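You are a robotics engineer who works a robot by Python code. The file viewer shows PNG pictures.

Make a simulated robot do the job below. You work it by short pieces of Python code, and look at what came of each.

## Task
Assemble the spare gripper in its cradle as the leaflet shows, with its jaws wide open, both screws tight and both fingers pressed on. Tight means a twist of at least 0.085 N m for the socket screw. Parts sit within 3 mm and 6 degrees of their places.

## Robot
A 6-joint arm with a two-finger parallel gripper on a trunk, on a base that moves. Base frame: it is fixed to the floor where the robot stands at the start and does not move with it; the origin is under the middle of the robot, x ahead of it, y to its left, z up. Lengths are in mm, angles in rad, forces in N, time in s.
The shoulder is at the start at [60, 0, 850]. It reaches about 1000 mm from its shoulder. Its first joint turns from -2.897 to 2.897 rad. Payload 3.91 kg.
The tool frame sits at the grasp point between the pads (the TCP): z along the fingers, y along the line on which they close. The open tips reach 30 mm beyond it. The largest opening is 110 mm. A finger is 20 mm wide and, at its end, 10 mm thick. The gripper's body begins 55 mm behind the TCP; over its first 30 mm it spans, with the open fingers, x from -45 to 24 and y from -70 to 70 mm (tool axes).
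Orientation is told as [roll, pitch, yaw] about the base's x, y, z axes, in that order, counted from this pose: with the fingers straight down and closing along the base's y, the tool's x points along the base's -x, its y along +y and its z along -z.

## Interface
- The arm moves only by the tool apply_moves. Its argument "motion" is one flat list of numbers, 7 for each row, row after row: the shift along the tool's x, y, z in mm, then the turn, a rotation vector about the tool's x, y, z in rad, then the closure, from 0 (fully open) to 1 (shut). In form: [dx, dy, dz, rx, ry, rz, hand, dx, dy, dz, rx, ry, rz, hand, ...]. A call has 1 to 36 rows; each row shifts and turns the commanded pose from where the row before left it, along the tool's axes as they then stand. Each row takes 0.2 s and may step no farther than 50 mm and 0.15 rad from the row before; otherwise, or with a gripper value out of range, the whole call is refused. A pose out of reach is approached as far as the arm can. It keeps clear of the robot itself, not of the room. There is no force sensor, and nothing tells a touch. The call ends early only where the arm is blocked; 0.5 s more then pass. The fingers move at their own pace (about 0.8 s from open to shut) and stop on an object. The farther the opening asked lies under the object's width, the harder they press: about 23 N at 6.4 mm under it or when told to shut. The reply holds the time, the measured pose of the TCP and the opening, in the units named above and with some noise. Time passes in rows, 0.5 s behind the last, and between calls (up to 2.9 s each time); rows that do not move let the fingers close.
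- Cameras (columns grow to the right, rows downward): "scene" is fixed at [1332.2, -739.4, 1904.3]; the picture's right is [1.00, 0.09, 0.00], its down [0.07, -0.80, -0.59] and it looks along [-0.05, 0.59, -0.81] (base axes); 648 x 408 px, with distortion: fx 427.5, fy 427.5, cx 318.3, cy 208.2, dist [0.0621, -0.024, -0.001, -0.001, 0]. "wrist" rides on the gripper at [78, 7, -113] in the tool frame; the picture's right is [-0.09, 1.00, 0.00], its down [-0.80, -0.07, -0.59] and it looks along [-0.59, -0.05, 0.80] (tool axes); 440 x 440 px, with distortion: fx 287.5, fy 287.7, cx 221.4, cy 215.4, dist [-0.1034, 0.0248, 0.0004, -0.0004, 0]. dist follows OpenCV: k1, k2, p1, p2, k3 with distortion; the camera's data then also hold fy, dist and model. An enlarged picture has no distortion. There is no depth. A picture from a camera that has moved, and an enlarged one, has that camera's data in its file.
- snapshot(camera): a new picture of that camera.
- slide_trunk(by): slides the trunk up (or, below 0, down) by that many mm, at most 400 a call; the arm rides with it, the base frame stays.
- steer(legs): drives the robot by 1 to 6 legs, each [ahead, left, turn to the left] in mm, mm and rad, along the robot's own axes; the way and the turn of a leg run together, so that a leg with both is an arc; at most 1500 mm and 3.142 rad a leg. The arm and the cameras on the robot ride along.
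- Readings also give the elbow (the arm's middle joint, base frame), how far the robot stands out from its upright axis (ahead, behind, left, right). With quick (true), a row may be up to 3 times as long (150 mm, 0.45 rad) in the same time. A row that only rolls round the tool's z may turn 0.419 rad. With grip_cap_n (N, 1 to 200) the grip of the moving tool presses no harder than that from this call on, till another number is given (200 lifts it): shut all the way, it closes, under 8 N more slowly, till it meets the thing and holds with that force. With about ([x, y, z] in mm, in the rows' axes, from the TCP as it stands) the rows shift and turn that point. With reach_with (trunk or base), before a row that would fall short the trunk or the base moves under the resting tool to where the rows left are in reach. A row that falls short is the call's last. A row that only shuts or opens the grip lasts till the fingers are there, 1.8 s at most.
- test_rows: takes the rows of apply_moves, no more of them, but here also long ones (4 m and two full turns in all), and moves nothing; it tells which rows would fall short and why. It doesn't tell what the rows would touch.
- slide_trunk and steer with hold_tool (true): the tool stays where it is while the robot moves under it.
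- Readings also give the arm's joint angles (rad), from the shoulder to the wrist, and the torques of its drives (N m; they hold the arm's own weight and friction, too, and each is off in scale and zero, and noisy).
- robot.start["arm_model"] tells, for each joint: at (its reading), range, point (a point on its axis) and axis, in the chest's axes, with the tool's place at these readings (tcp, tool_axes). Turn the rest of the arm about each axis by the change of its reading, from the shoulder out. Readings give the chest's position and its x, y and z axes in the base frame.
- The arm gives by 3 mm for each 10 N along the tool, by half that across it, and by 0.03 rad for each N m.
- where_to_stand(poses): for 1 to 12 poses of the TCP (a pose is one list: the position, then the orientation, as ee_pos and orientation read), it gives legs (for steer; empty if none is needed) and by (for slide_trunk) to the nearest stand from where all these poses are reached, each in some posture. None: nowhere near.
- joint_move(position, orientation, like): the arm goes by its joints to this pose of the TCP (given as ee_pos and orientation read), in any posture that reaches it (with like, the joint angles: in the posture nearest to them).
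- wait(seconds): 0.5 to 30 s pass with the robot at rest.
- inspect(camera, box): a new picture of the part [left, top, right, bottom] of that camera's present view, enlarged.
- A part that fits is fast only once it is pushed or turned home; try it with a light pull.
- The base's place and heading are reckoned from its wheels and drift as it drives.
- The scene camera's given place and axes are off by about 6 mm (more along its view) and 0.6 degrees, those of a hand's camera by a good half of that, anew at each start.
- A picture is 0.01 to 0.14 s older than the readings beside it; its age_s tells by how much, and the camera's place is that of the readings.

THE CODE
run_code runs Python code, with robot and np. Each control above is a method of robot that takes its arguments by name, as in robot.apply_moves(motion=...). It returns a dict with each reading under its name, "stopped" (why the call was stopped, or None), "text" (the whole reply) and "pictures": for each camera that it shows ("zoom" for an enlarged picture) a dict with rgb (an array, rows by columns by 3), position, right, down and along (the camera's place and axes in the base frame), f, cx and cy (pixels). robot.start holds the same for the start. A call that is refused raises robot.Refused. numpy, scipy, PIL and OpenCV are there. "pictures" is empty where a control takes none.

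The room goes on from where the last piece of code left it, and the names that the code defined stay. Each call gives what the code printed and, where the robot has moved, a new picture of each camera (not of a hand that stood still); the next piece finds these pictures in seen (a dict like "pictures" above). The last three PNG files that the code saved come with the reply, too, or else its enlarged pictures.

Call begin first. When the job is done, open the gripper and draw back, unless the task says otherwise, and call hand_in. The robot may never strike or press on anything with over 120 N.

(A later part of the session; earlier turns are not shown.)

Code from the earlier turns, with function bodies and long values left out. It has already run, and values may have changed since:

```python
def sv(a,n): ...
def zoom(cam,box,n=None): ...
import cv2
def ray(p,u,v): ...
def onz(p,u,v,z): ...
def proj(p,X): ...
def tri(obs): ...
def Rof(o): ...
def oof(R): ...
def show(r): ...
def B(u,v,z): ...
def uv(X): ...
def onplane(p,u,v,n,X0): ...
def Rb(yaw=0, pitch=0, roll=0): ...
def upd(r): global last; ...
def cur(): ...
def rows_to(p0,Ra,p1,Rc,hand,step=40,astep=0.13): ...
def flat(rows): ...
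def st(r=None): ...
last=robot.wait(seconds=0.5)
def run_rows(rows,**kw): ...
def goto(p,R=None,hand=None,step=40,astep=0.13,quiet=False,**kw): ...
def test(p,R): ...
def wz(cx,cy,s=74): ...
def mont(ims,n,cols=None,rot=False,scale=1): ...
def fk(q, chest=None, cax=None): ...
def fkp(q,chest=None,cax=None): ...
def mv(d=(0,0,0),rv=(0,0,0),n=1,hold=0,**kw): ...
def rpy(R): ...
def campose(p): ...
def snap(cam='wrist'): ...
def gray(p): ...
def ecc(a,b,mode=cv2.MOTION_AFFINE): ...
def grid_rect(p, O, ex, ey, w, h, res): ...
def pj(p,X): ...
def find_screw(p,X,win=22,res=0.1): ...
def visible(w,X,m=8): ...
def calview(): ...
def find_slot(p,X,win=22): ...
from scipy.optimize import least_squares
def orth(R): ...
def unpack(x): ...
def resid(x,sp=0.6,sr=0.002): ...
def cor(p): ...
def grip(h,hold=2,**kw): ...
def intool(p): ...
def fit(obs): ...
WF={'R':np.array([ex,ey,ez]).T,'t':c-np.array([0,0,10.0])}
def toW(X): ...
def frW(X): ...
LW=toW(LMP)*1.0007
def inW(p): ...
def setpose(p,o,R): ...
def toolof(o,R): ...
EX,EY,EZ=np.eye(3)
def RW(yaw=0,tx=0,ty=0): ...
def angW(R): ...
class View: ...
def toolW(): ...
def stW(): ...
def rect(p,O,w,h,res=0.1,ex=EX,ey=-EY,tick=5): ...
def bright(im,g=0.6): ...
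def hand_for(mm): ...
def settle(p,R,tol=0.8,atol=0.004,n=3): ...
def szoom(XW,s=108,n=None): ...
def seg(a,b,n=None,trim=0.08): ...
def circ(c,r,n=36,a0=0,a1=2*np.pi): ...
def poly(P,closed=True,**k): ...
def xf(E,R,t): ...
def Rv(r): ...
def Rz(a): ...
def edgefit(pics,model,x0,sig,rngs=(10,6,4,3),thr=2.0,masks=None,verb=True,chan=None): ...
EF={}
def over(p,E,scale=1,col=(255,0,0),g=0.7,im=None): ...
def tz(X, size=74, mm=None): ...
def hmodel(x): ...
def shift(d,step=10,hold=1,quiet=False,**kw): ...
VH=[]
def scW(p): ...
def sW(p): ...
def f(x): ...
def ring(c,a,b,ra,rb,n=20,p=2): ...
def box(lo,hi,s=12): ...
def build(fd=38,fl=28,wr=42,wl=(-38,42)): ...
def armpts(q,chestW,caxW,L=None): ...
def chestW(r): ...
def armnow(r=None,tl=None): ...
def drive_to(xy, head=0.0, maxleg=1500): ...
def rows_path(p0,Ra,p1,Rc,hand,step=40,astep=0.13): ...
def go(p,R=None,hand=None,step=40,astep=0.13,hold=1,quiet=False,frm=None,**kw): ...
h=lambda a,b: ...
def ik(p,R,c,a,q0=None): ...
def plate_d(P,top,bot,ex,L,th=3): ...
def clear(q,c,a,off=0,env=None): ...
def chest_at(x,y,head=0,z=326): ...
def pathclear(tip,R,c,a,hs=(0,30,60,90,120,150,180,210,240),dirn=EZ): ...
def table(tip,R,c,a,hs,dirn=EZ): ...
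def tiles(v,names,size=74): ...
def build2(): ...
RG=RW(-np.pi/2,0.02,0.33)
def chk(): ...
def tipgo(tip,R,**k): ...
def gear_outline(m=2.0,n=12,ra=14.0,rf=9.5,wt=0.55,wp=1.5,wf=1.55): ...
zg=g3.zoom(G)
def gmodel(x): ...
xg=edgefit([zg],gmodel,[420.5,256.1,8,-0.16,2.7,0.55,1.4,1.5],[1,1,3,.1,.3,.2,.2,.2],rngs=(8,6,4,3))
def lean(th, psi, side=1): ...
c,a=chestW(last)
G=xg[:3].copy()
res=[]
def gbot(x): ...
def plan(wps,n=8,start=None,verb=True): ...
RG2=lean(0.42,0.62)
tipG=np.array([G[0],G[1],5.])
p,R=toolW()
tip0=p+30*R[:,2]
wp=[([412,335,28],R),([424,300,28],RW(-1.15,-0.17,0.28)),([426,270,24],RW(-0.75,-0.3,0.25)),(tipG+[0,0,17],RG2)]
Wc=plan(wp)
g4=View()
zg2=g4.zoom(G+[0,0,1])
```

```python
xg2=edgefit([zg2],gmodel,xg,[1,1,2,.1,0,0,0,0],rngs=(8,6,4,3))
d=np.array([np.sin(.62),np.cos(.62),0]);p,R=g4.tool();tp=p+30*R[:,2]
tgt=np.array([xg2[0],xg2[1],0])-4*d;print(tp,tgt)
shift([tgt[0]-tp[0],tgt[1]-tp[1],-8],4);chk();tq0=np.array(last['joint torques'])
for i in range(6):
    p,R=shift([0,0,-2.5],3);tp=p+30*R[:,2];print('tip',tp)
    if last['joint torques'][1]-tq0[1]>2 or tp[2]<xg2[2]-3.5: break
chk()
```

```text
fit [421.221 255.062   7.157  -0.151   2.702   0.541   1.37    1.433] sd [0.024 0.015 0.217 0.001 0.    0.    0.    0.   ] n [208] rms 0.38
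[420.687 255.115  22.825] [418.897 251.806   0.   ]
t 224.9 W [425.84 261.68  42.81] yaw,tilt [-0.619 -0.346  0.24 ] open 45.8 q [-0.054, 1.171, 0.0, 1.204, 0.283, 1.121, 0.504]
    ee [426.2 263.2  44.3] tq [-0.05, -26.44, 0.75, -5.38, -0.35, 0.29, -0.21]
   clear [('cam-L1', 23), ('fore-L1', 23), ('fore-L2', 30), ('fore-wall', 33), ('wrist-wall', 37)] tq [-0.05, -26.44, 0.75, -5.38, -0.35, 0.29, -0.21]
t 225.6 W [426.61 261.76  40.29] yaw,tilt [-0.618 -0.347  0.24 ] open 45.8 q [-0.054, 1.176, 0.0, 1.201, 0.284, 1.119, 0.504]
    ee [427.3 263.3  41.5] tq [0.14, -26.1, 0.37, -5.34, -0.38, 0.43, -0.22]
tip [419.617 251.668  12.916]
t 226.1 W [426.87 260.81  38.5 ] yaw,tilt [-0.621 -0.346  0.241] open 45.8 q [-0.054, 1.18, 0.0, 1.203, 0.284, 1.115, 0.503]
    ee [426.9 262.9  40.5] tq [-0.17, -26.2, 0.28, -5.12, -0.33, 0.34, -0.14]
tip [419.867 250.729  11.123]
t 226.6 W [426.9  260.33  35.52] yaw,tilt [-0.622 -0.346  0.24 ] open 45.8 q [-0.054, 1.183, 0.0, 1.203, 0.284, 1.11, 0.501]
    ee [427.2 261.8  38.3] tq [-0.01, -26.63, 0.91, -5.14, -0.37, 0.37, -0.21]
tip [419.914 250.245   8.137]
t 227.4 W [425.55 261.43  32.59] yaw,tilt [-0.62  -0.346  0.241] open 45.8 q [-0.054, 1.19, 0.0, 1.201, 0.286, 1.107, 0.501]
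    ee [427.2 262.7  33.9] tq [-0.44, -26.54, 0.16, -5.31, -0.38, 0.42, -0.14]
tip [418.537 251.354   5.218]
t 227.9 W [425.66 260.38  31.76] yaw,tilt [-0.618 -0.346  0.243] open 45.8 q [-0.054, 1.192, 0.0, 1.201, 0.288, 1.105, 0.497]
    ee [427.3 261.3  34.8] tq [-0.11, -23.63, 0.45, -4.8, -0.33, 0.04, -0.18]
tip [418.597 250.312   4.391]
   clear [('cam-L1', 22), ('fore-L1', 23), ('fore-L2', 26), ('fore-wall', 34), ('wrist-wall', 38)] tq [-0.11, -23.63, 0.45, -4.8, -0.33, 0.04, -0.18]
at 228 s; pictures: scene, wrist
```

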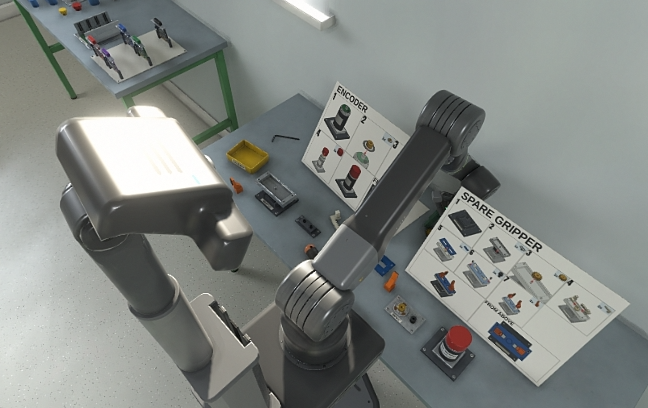

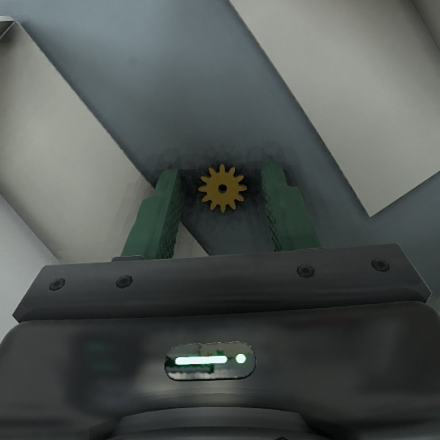

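```python
shift([0,0,2.5],3);grip(hand_for(35),3)
for i in range(4):
    p,R=shift([0,0,-1.5],3);tp=p+30*R[:,2];print('tip',tp)
    if last['joint torques'][1]-tq0[1]>1.5: break
g5=View();z=g5.zoom(G,110);mont([bright(z)],'a.png',scale=1.5)
```

```text
t 228.4 W [426.19 259.47  32.46] yaw,tilt [-0.621 -0.347  0.242] open 45.9 q [-0.054, 1.19, 0.0, 1.203, 0.286, 1.105, 0.499]
    ee [427.3 260.9  34.9] tq [-1.01, -26.68, 0.18, -5.11, -0.49, 0.37, -0.15]
t 230.3 W [426.37 259.41  31.47] yaw,tilt [-0.62  -0.347  0.241] open 34.7 q [-0.052, 1.19, 0.0, 1.203, 0.286, 1.105, 0.497]
    ee [426.5 260.3  34.7] tq [-0.53, -26.08, 0.42, -4.89, -0.3, 0.28, -0.25]
tip [419.335 249.324   4.105]
t 230.8 W [427.21 260.52  33.11] yaw,tilt [-0.618 -0.349  0.242] open 34.5 q [-0.052, 1.192, 0.0, 1.199, 0.288, 1.11, 0.496]
    ee [426.5 260.4  34.6] tq [0.44, -23.95, 0.45, -5.95, -0.3, -0.42, -0.19]
tip [420.149 250.374   5.773]
at 231 s; pictures: scene, wrist, a.png
```

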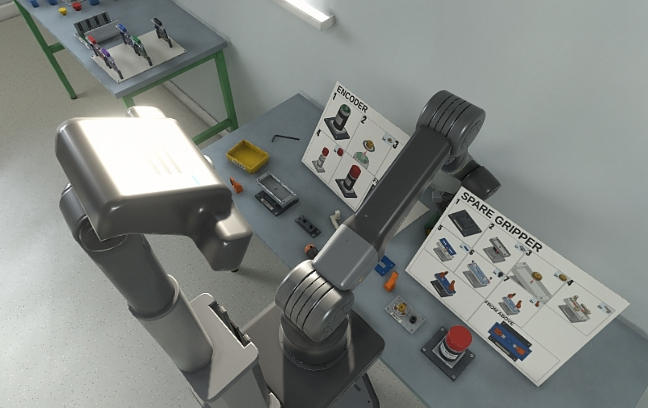

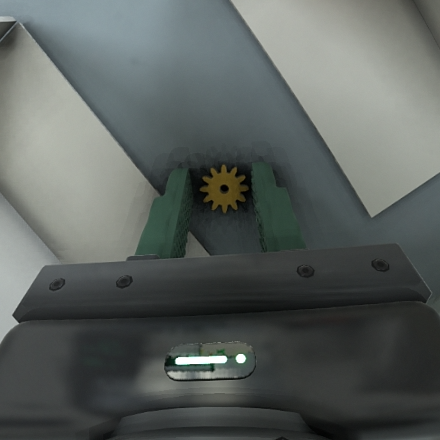

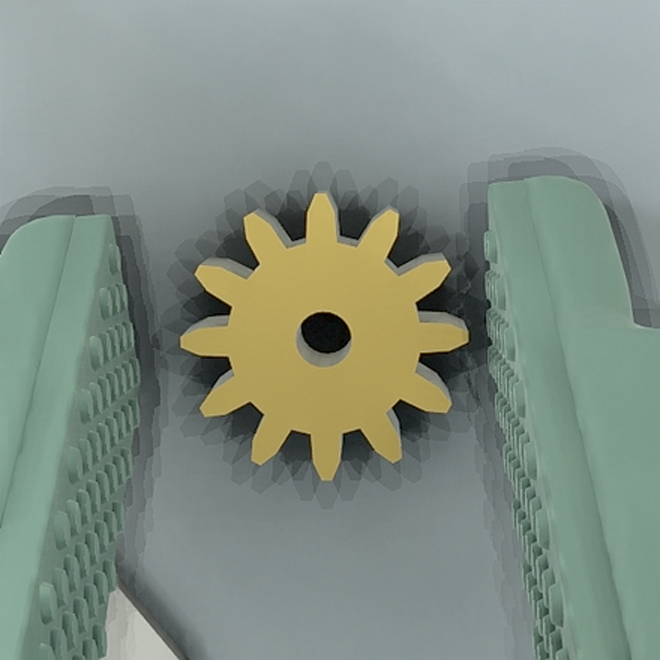

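```python
shift([0,0,2],3);grip(1,5);print(last['opening'])
za=tz([-3,0,24],110)
shift([0,0,15],5);zb=tz([-3,0,24],110);mont([bright(za),bright(zb)],'a.png',scale=1.4)
```

```text
t 231.3 W [427.05 260.64  33.14] yaw,tilt [-0.619 -0.348  0.242] open 34.3 q [-0.054, 1.192, 0.0, 1.201, 0.286, 1.108, 0.497]
    ee [426.3 260.5  34.6] tq [-1.2, -25.56, 0.11, -5.02, -0.21, -0.02, -0.17]
26.7
t 234.1 W [426.35 259.93  46.25] yaw,tilt [-0.621 -0.348  0.241] open 26.7 q [-0.054, 1.162, 0.0, 1.21, 0.284, 1.126, 0.506]
    ee [426.1 262.1  49.2] tq [-0.46, -26.94, 0.38, -4.81, -0.35, 0.55, -0.19]
at 234 s; pictures: scene, wrist, a.png
```

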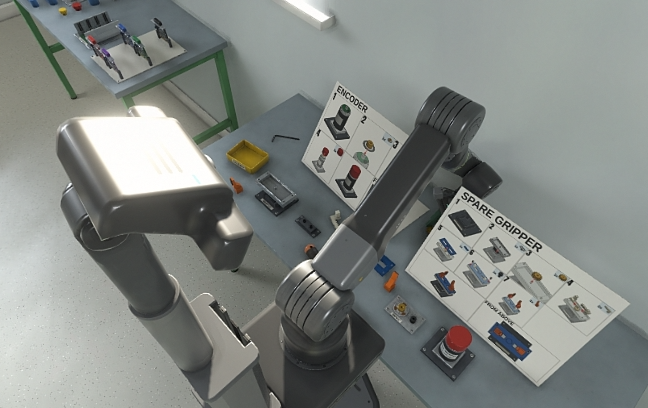

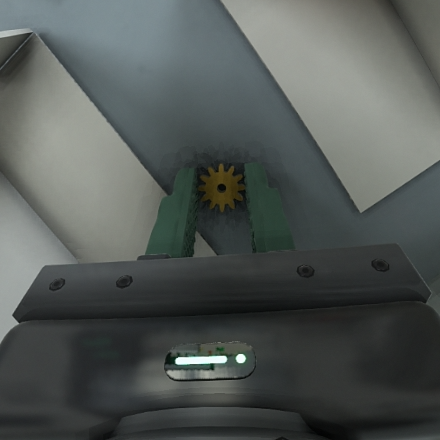

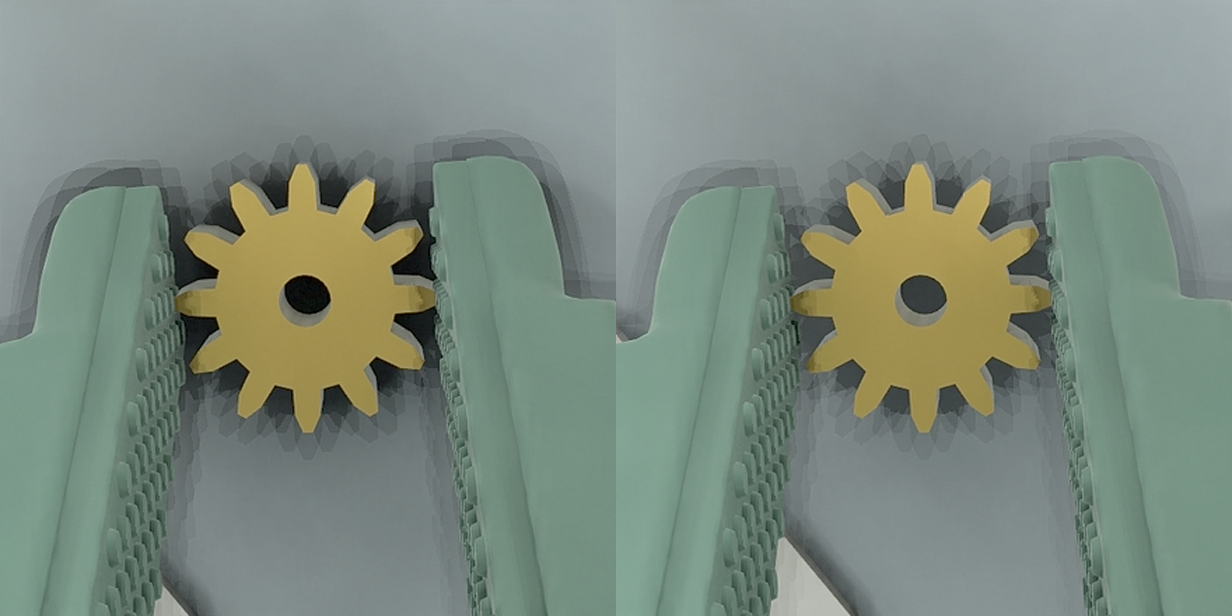

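```python
wp=[([426,270,26],RW(-0.75,-0.3,0.25)),([424,300,32],RW(-1.15,-0.17,0.28)),([410,335,40],RG),([405,337,150],RG),([405,337,310],RG),([400,220,330],RW(-0.6,0,0))]
Wc=plan(wp)
if min(w[0] for w in Wc)>14:
    for t_,R_ in wp: tipgo(t_,R_,step=15,astep=0.06)
zb=tz([-3,0,24],110);mont([bright(zb)],'a.png')
```

```text
[(19.6, 'cam-L1', 1.0), (16.6, 'cam-L1', 0.29), (20.3, 'cam-L1', 0.0), (22.6, 'body-wall', 1.0), (22.6, 'body-wall', 0.0), (22.6, 'body-wall', 0.0)]
t 235.1 W [433.22 280.3   53.85] yaw,tilt [-0.746 -0.3    0.251] open 26.7 q [-0.038, 1.157, 0.0, 1.176, 0.29, 1.121, 0.618]
   clear [('cam-L1', 20), ('fore-wall', 23), ('wrist-wall', 26), ('fore-L2', 34), ('fore-L1', 37)] tq [-0.05, -26.43, 0.68, -5.93, -0.31, 0.47, -0.2]
t 237.0 W [433.06 302.69  60.99] yaw,tilt [-1.148 -0.165  0.282] open 26.7 q [-0.024, 1.131, 0.0, 1.182, 0.339, 1.014, 0.965]
   clear [('cam-L1', 19), ('fore-wall', 24), ('wrist-wall', 30), ('body-wall', 33), ('wrist-L2', 34)] tq [-0.32, -26.85, 0.48, -5.66, -0.28, 0.17, -0.19]
t 239.1 W [418.57 336.39  69.14] yaw,tilt [-1.572  0.017  0.327] open 26.7 q [-0.03, 1.11, 0.0, 1.187, 0.436, 0.862, 1.314]
   clear [('body-wall', 22), ('fore-wall', 23), ('wrist-L2', 30), ('wrist-wall', 31), ('fing-wall', 43)] tq [0.06, -26.68, 0.73, -6.69, -0.23, 0.13, -0.22]
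t 241.1 W [415.47 335.72 178.23] yaw,tilt [-1.572  0.023  0.334] open 26.7 q [-0.035, 0.918, 0.0, 1.208, 0.394, 1.014, 1.396]
   clear [('body-L2', 22), ('body-wall', 23), ('fore-wall', 31), ('wrist-wall', 36), ('wrist-L2', 40)] tq [-0.02, -24.04, 0.37, -7.52, -0.29, 0.04, -0.22]
t 243.6 W [414.24 337.17 337.45] yaw,tilt [-1.573  0.019  0.326] open 26.7 q [-0.04, 0.716, 0.0, 1.077, 0.335, 1.328, 1.536]
   clear [('body-wall', 21), ('wrist-wall', 38), ('fore-wall', 40), ('fing-wall', 42), ('cam-wall', 56)] tq [-0.46, -22.16, 0.07, -9.37, -0.4, -0.02, -0.16]
t 247.8 W [399.51 221.21 360.55] yaw,tilt [-0.595 -0.004  0.001] open 26.7 q [-0.229, 0.459, 0.0, 1.45, 0.002, 1.234, 0.824]
   clear [('fing-L1', 75), ('fing-L2', 78), ('body-wall', 141), ('wrist-wall', 144), ('body-L1', 151)] tq [0.13, -16.18, 0.14, -8.89, -0.77, -0.03, -0.14]
at 248 s; pictures: scene, wrist, a.png
```

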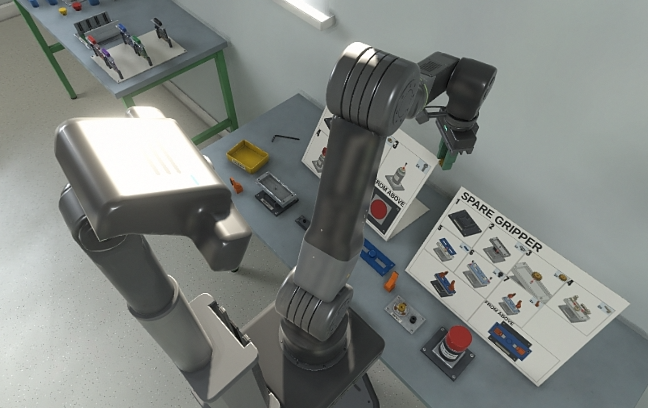

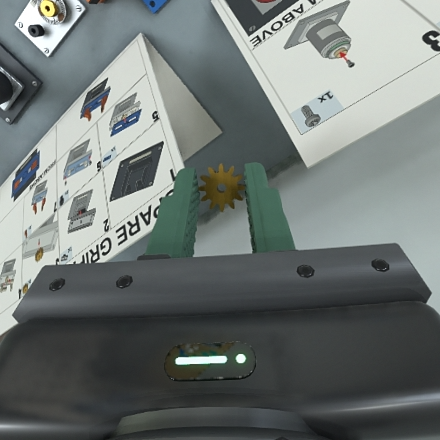

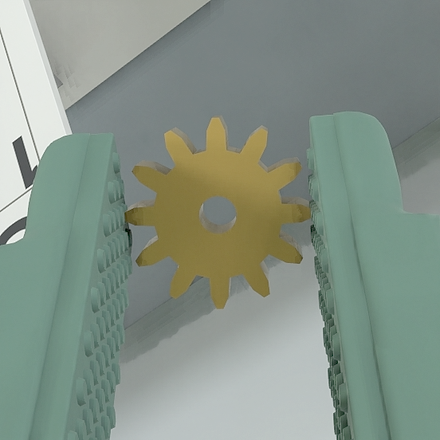

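```python
go((450,60,360),RW(0))
drive_to((440,-400));drive_to((-55,-400))
upd(robot.slide_trunk(by=-75))
go((30,30,200),RW(0))
def register(v,which=range(6),win=50,upd_=True):
    obs=[]
    for i in which:
        if not visible(v.pic(),LW[i]): continue
        z=v.zoom(LW[i],110 if win>30 else 74);zb=setpose(z,frW(v.o),WF['R']@v.R);b,im=find_slot(zb,frW(LW[i]),win if i<4 else min(win,22))
        if b is not None: obs.append((LW[i],z,pj(zb,b[0])[0]));print(i,(toW(b[0])-LW[i]).round(1),end=' ')
    def f(x):
        R=Rz(x[3]);return np.concatenate([(pj(setpose(z,R@v.o+x[:3],R@v.R),X)[0]-px)/0.3 for X,z,px in obs]+[x/[20,20,1.0,0.03]])
    so=least_squares(f,np.zeros(4),x_scale=[1,1,1,.01]);x=so.x;print('\nreg',x.round(4),'rms',0.3*np.sqrt(np.mean(so.fun[:-4]**2)))
    if upd_: applyreg(x)
    return x
def applyreg(x):
    R=Rz(x[3]);WF['R']=WF['R']@R.T;WF['t']=WF['t']-WF['R']@x[:3]
v=View();mont([over(v.pic(),LW,2)],'a.png')
```

```text
t 249.7 W [449.87  57.13 358.61] yaw,tilt [-0.005  0.004 -0.001] open 26.7 q [-0.194, 0.099, 0.0, 1.895, 0.0, 1.143, 0.199]
base [ 444.961 -399.775  325.557] head -0.00022814391334043766 None
base [ -36.496 -403.708  325.257] head -0.0038350454303074594 None
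t 257.0 W [ 28.    30.9  200.15] yaw,tilt [-0.001 -0.001  0.002] open 26.7 q [0.0, 0.398, 0.0, 1.831, 0.003, 0.913, -0.005]
at 257 s; pictures: scene, wrist, a.png
```

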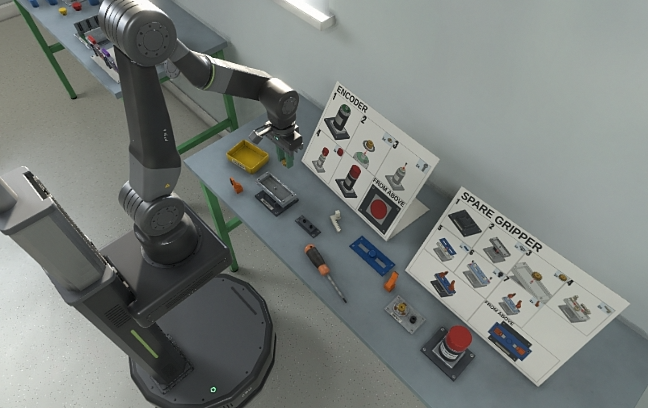

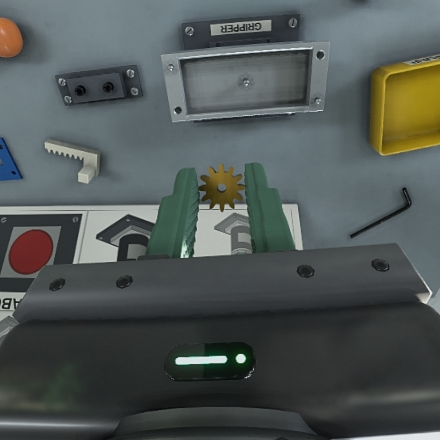

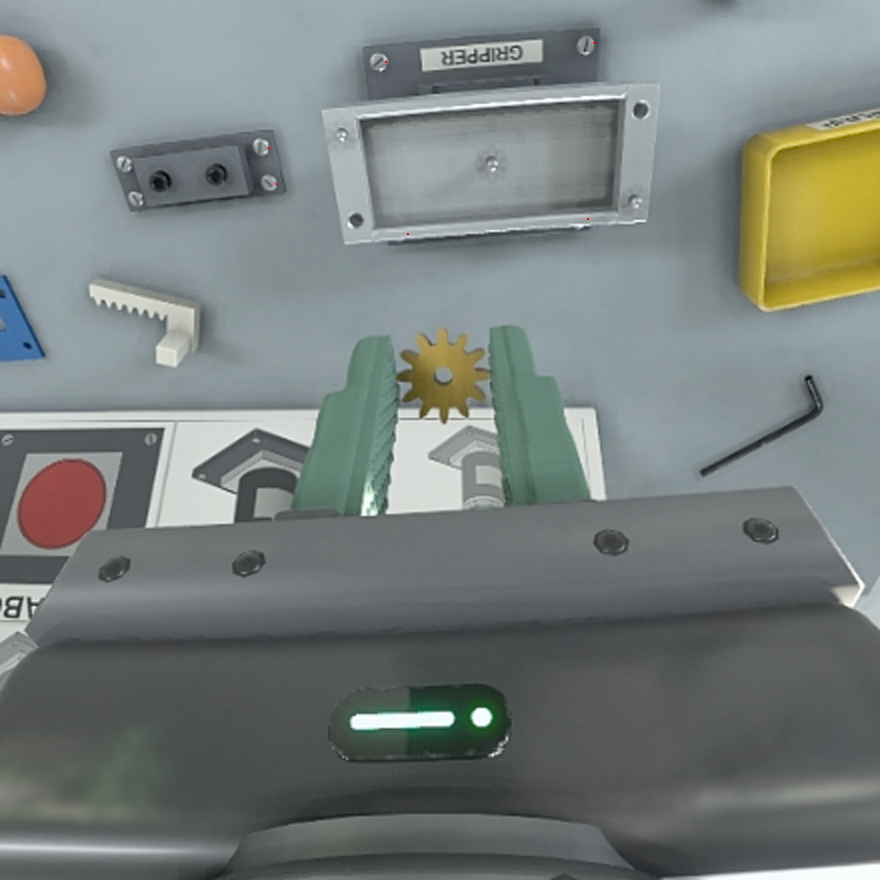

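```python
register(v,[0,1],30,False);x=register(v,[0,1],30)
v=View();register(v,[0,1,4,5],22)
HD=dict(a=67.3,b=27.6,px=54.3,hx=60.6,hy=17.9,hr=3.7)
def hedges(a,b,px,hx,hy,hr):
    return np.vstack([poly([[-a,-b,0],[a,-b,0],[a,b,0],[-a,b,0]],trim=0.03),seg([px,-21,0],[px,21,0]),seg([-px,-21,0],[-px,21,0]),circ([hx,hy,0],hr),circ([-hx,-hy,0],hr)])
pics=[t for vv in VH for t in vv.t]
def hm(x):
    E=xf(hedges(*x[6:12]),Rv(x[3:6]),x[:3]);out=[]
    for k in range(3):
        d=x[12+6*k:18+6*k];Ek=xf(E,Rv(d[3:]),d[:3]);out+=[Ek]*3
    return out
x0=np.r_[0.2,-0.3,60.8,0,0,0.004,list(HD.values()),np.zeros(18)]
sg=np.r_[1,1,1,.01,.01,.01,[.3]*6,[.3,.15,.6,.001,.001,.001],[.05,.1,.3,.0005,.0005,.0005],[.3,.2,.7,.001,.001,.001]]
xx=edgefit(pics,hm,x0,sg,rngs=(4,3,2),verb=False);print(xx[:12],EF['sd'][:12],EF['rms']);print(xx[12:].reshape(3,6))
mont([over(p,E) for p,E in zip(pics,hm(xx))],'a.png',3)
```

```text
0 [3.2 0.3 0. ] 1 [3.2 1.5 0. ] 
reg [-3.714 -0.899 -0.319  0.012] rms 0.01121255126168108
0 [3.3 0.3 0. ] 1 [3.2 1.5 0. ] 
reg [-3.715 -0.898 -0.329  0.012] rms 0.011570664382438539
0 [-0. -0.  0.] 1 [-0.  0.  0.] 4 [0.  0.1 0. ] 5 [-0.   0.1  0. ] 
reg [ 0.01  -0.018 -0.074 -0.   ] rms 0.1458777518956622
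[ 0.214 -0.294 60.452  0.002 -0.001  0.004 67.864 27.871 54.545 60.615 17.657  3.387] [0.057 0.095 0.362 0.001 0.001 0.    0.094 0.039 0.076 0.088 0.037 0.019] 0.40005901262199417
[[-0.122  0.14  -0.009 -0.     0.    -0.   ]
 [-0.002 -0.045 -0.02   0.     0.     0.   ]
 [ 0.195 -0.069 -0.048 -0.    -0.001 -0.   ]]
at 257 s; pictures: a.png
```

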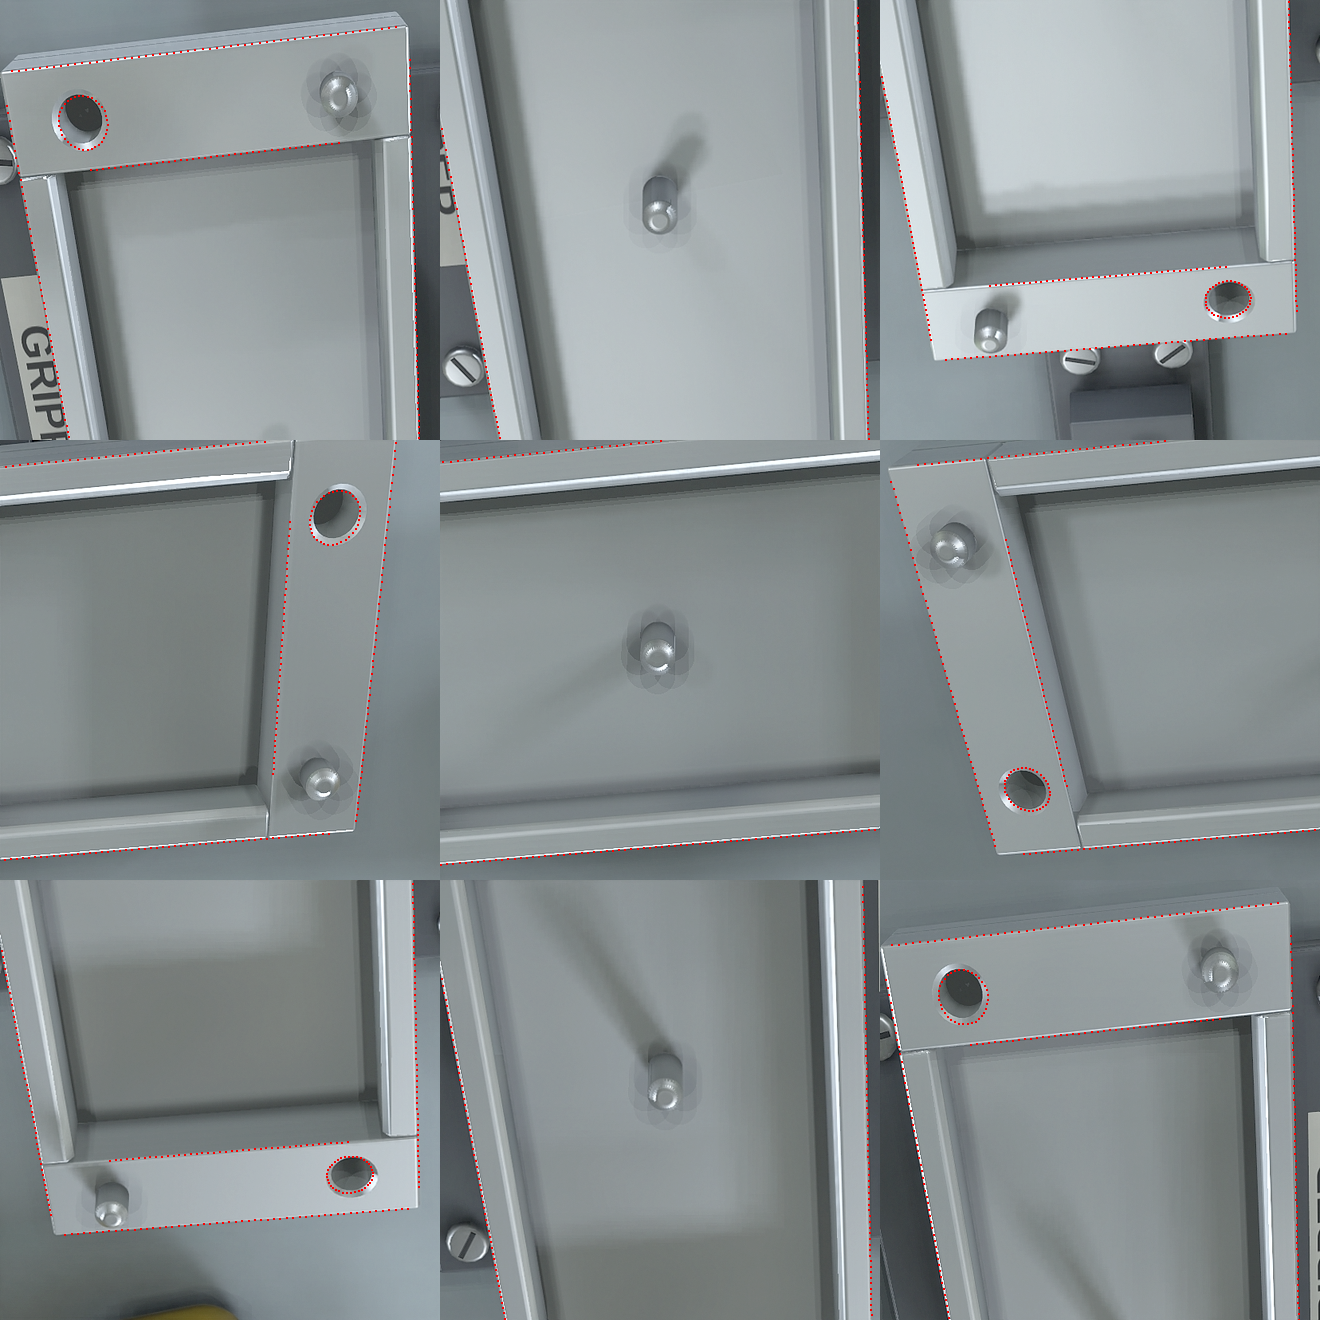

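```python
HP=dict(t=np.array([0.21,-0.29,60.5]),yaw=0.004)
def hous(): 
    a,b,px=67.85,27.87,54.55
    return xf(np.vstack([poly([[-a,-b,0],[a,-b,0],[a,b,0],[-a,b,0]],trim=0.03),seg([px,-21,0],[px,21,0]),seg([-px,-21,0],[-px,21,0])]),Rz(HP['yaw']),HP['t'])
k=27.6/28
GE=np.vstack([gear_outline(ra=14*k,rf=9.45*k,wt=.54,wp=1.36,wf=1.42),circ([0,0,0],2.7*k,24)])
Rgrasp=RW(-0.619,-0.348,0.242);RTG=Rgrasp.T@Rz(xg2[3])
def gin(x): return xf(np.vstack([GE,circ([0,0,-10],2.7*k,24)]),Rv(x[3:6])@RTG,x[:3])
z=tz([-3,0,24]);t0=Rgrasp.T@(np.array([420.9,255.4,10.3])-np.array([427,260.5,33.1]));print(t0)
c0=onplane(z,*pj(z,t0)[0],EZ,t0)
mont([over(z,gin(np.r_[t0,0,0,0]),2)],'a.png')
```

```text
[-2.363  2.123 23.937]
at 257 s; pictures: a.png
```

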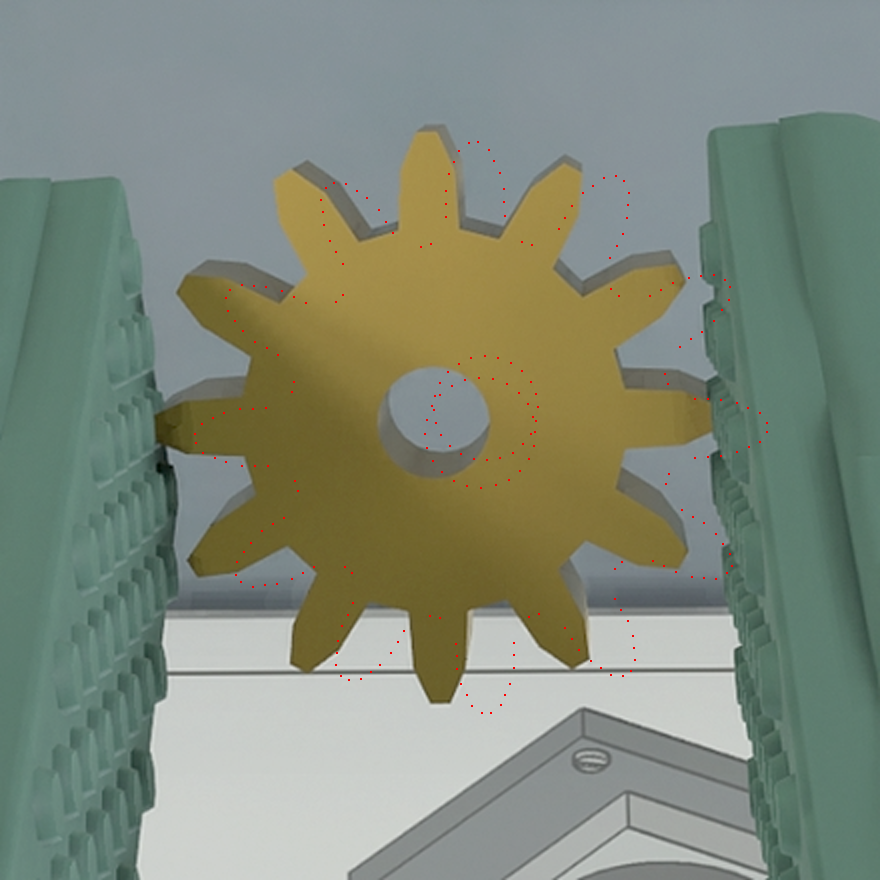

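```python
yel=lambda im:np.repeat((np.asarray(im,float)[...,0]-np.asarray(im,float)[...,2])[...,None],1,2)
def gin1(x): return xf(GE,Rv(x[3:6])@RTG,x[:3])
c0=onplane(z,434/2,422/2,EZ,t0)
xi=edgefit([z],gin1,np.r_[c0,0,0,0],[1,1,1,.01,.01,.05],rngs=(8,5,3),chan=yel)
def gin2(x):
    Eb=xf(circ([0,0,-10],2.7*k,36),Rv(x[3:6])@RTG,x[:3]);a=pj(z,Eb[:,:3]);return Eb[a[:,1]>a[:,1].mean()+5]
xb=edgefit([z],lambda x:xf(gin2(xi),np.eye(3),np.r_[x,0]),[0,0],[1,1],rngs=(5,3))
mont([over(z,gin(xi),2)],'a.png')
RGt=Rv(xi[3:6])@RTG;ax=RGt[:,2];bot=xi[:3]-10*ax+np.r_[xb,0];ax=(xi[:3]-bot)/np.linalg.norm(xi[:3]-bot);print(ax,Rgrasp.T[:,2],bot)
```

```text
fit [-2.003 -0.074 24.549 -0.004  0.001 -0.002] sd [0.107 0.015 0.179 0.007 0.008 0.004] n [214] rms 0.36
fit [-0.08  -0.068] sd [0.041 0.041] n [16] rms 0.19
[ 0.417 -0.002 -0.909] [ 0.411 -0.005 -0.912] [-6.186 -0.053 33.668]
at 257 s; pictures: a.png
```

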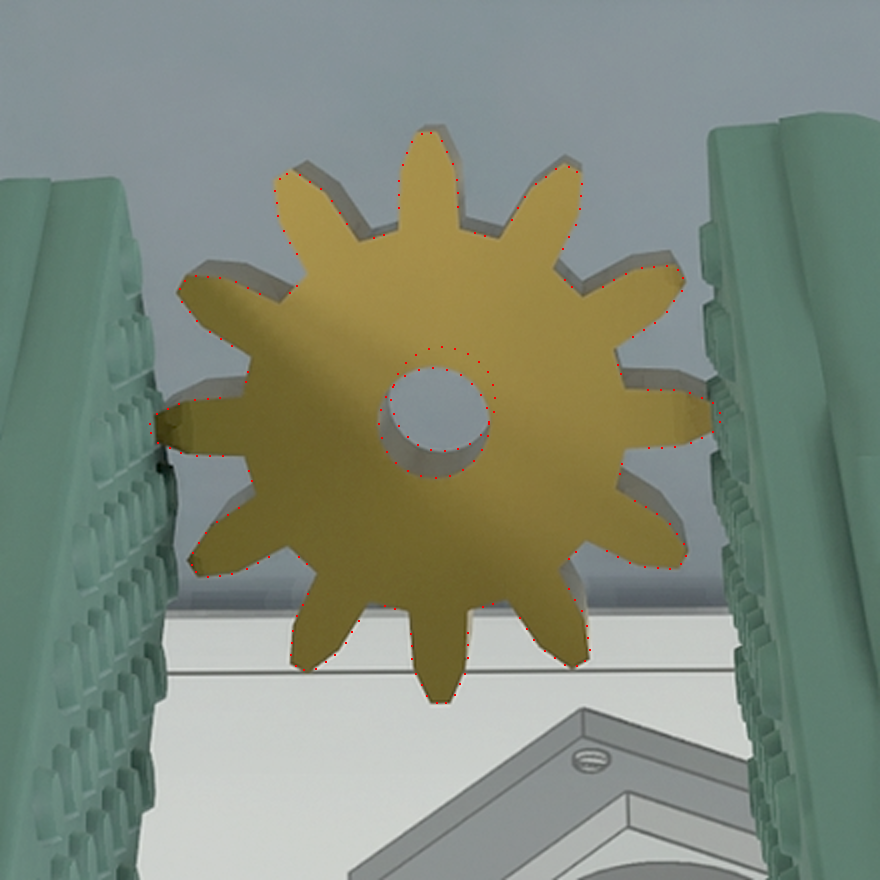

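```python
def occl(p,extra=None):
    im=np.asarray(p['rgb'],float);r,g,b=im[...,0],im[...,1],im[...,2]
    m=((g-r)>0.17*g)&((g-b)>0.02*g)&(g>15)
    m=cv2.morphologyEx(m.astype(np.uint8),cv2.MORPH_OPEN,np.ones((3,3)))>0
    if extra is not None: m|=extra(im)
    # the rail of the gripper
    q=intool(p);e=pj(q,[[23.2,-60,-55],[23.2,60,-55]]);yy,xx=np.mgrid[:im.shape[0],:im.shape[1]]
    m|=yy>e[0,1]+(xx-e[0,0])*(e[1,1]-e[0,1])/(e[1,0]-e[0,0])-4
    return cv2.dilate(m.astype(np.uint8),np.ones((15,15)))==0
isyel=lambda im:(im[...,0]-im[...,2])>0.25*im[...,0]
def locE(v,E,spots,mm=62,extra=None,sp=1.0,sr=0.001,rngs=(10,6,3,2),show=None,thr=2.0,verb=True):
    ps=[v.zoom(s,mm=mm) for s in spots];ms=[occl(p,extra) for p in ps];c=E[:,:3].mean(0);o=v.o.copy()
    # move the model instead of the camera: rotation about the camera
    def m(x): return xf(xf(E,np.eye(3),-o),Rv(x[3:]),o+x[:3])
    x=edgefit(ps,m,np.zeros(6),[sp]*3+[sr]*3,rngs=rngs,masks=ms,verb=False,thr=thr)
    if show: mont([over(p,m(x)) for p in ps],show)
    Ri=Rv(x[3:]).T;v.o=o-Ri@x[:3];v.R=Ri@v.R
    if verb: print('locE shift',-x[:3].round(2),(-1000*x[3:]).round(1),'rms',round(EF['rms'],2),'n',EF['n'],'sd',EF['sd'][:3].round(2))
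    return v
Rput=RW(0,-0.427,0);print(Rput@ax)
pin=np.array([0.21,-0.29,59.6])
go(pin+[0,0,50]-Rput@bot,Rput,step=20,astep=0.08);go(pin+[0,0,9]-Rput@bot,Rput,step=10)
def gear_state(show='a.png'):
    v=View();locE(v,hous(),[[-48,0,60],[48,0,60],[0,-15,60]],extra=isyel,show=show);p,R=v.tool()
    print('gear bottom - pin',(p+R@bot-pin).round(2),'axis',(R@ax).round(3));return v,p+R@bot-pin
v,e=gear_state();z=v.zoom(pin+[0,0,5]);mont([over(z,circ(pin,1.2),2)],'b.png')
```

```text
[ 0.002 -0.003  1.   ]
t 258.6 W [  1.99   7.08 142.33] yaw,tilt [ 0.001 -0.427 -0.002] open 26.7 q [-0.052, 0.644, 0.0, 1.723, 0.024, 1.203, 0.045]
t 260.1 W [ 0.49  7.86 99.88] yaw,tilt [ 0.004 -0.425 -0.003] open 26.7 q [-0.056, 0.733, 0.0, 1.738, 0.028, 1.096, 0.044]
locE shift [-0.61  0.53  1.03] [-1.2 -0.5 -0.4] rms 0.34 n 384 sd [0.17 0.16 0.04]
gear bottom - pin [-0.09  0.22  8.06] axis [ 0.    -0.004  1.   ]
at 260 s; pictures: scene, wrist, a.png, b.png
```

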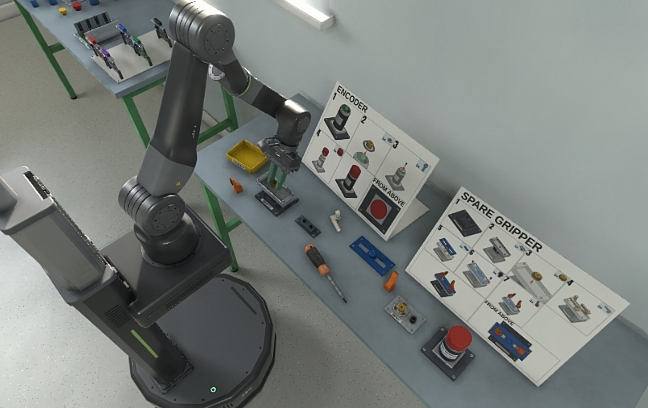

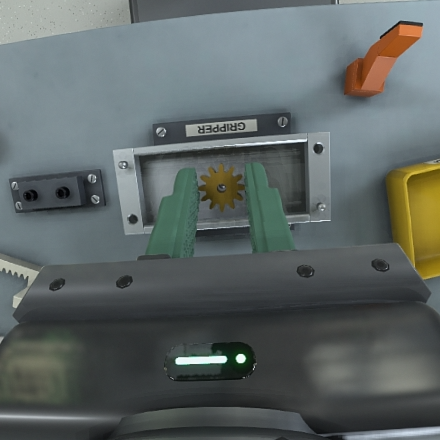

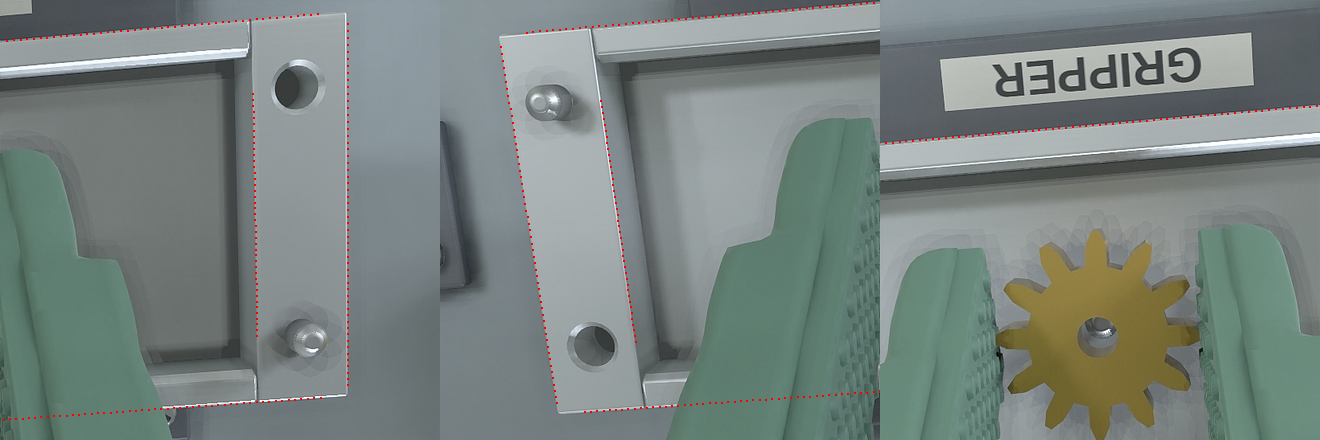

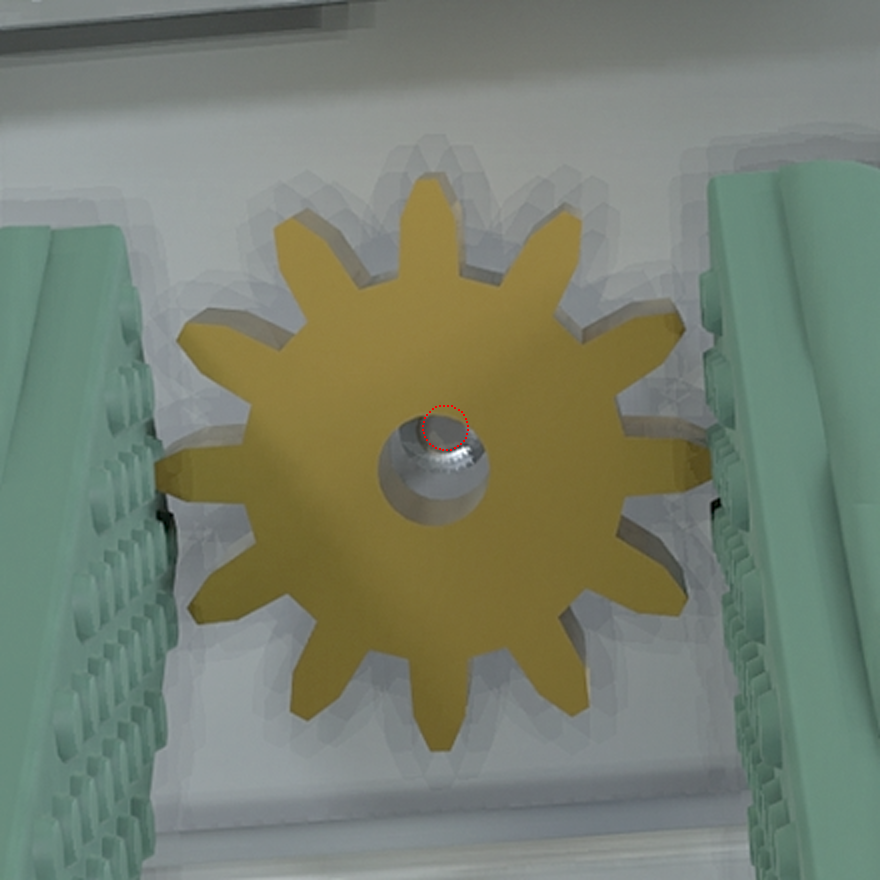

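```python
shift([0,-0.1,-6.5],3);tq0=np.array(last['joint torques'])
v,e=gear_state(None);z=v.zoom(pin+[0,0,5]);mont([over(z,circ(pin,1.2),2)],'b.png')
```

```text
t 261.9 W [ 0.65  7.03 94.31] yaw,tilt [ 0.002 -0.428 -0.004] open 26.7 q [-0.054, 0.745, 0.0, 1.74, 0.028, 1.082, 0.042]
    ee [ 0.5  8.  94.9] tq [0.08, -18.72, 0.08, -4.49, -0.57, 0.46, -0.24]
locE shift [-0.25  0.73  0.68] [-0.8 -0.4  0.3] rms 0.34 n 385 sd [0.16 0.16 0.04]
gear bottom - pin [ 0.42 -0.43  2.18] axis [-0.001 -0.001  1.   ]
at 262 s; pictures: scene, wrist, b.png
```

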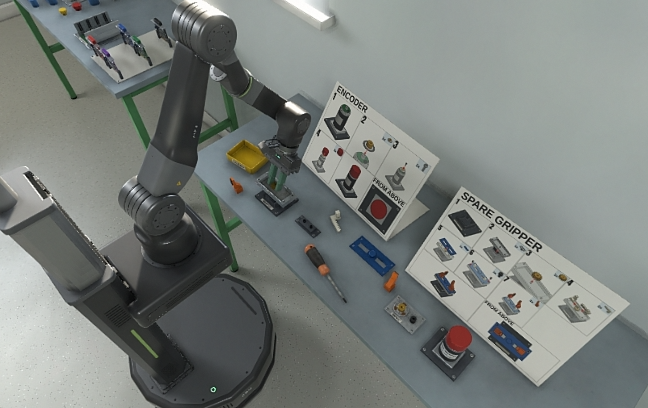

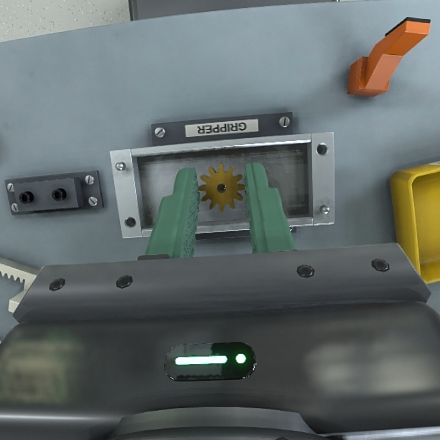

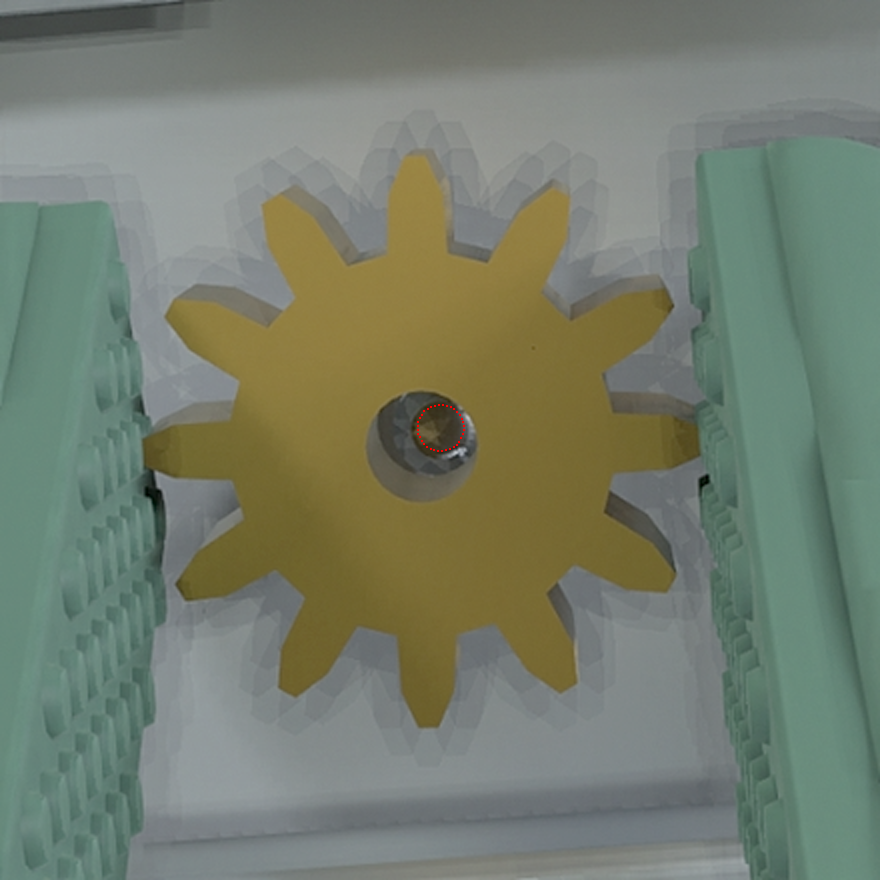

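```python
shift([-0.3,0.35,-3],2)
for i in range(4):
    if last['joint torques'][1]-tq0[1]>2.0: break
    shift([0,0,-2],2)
v,e=gear_state(None);z=v.zoom(pin+[0,0,0]);mont([over(z,circ(pin,1.2),2)],'b.png')
```

```text
t 262.8 W [ 0.66  7.44 91.25] yaw,tilt [ 0.002 -0.427 -0.004] open 26.7 q [-0.056, 0.752, 0.0, 1.742, 0.028, 1.073, 0.044]
    ee [ 0.7  8.8 92.5] tq [-0.4, -18.92, 0.65, -4.36, -0.45, 0.42, -0.14]
t 263.4 W [-0.52  7.84 88.95] yaw,tilt [ 0.003 -0.426 -0.001] open 26.7 q [-0.056, 0.757, 0.0, 1.74, 0.028, 1.07, 0.044]
    ee [ 0.2  9.  90.9] tq [-0.64, -18.1, 0.26, -4.01, -0.45, 0.45, -0.12]
t 263.9 W [ 1.19  8.33 87.26] yaw,tilt [ 0.002 -0.426 -0.004] open 26.7 q [-0.058, 0.761, 0.0, 1.74, 0.028, 1.066, 0.045]
    ee [ 1.7  9.1 90.7] tq [-1.11, -18.97, 0.07, -4.59, -0.28, 0.31, -0.23]
t 264.5 W [ 0.46  8.26 85.34] yaw,tilt [ 0.001 -0.427 -0.003] open 26.7 q [-0.058, 0.766, 0.0, 1.742, 0.028, 1.059, 0.044]
    ee [ 0.4  8.7 86.7] tq [-0.31, -18.97, 0.29, -3.62, -0.33, 0.47, -0.19]
t 265.1 W [ 0.26  7.72 82.55] yaw,tilt [ 0.003 -0.426 -0.003] open 26.7 q [-0.058, 0.77, 0.0, 1.744, 0.028, 1.054, 0.044]
    ee [ 0.7  7.9 84.2] tq [-0.23, -18.65, 0.03, -3.44, -0.35, 0.53, -0.2]
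locE shift [-0.18  0.54  1.18] [-1.4 -0.5  0.8] rms 0.36 n 394 sd [0.15 0.15 0.04]
gear bottom - pin [ 0.1   0.03 -9.11] axis [-0.    -0.003  1.   ]
at 265 s; pictures: scene, wrist, b.png
```

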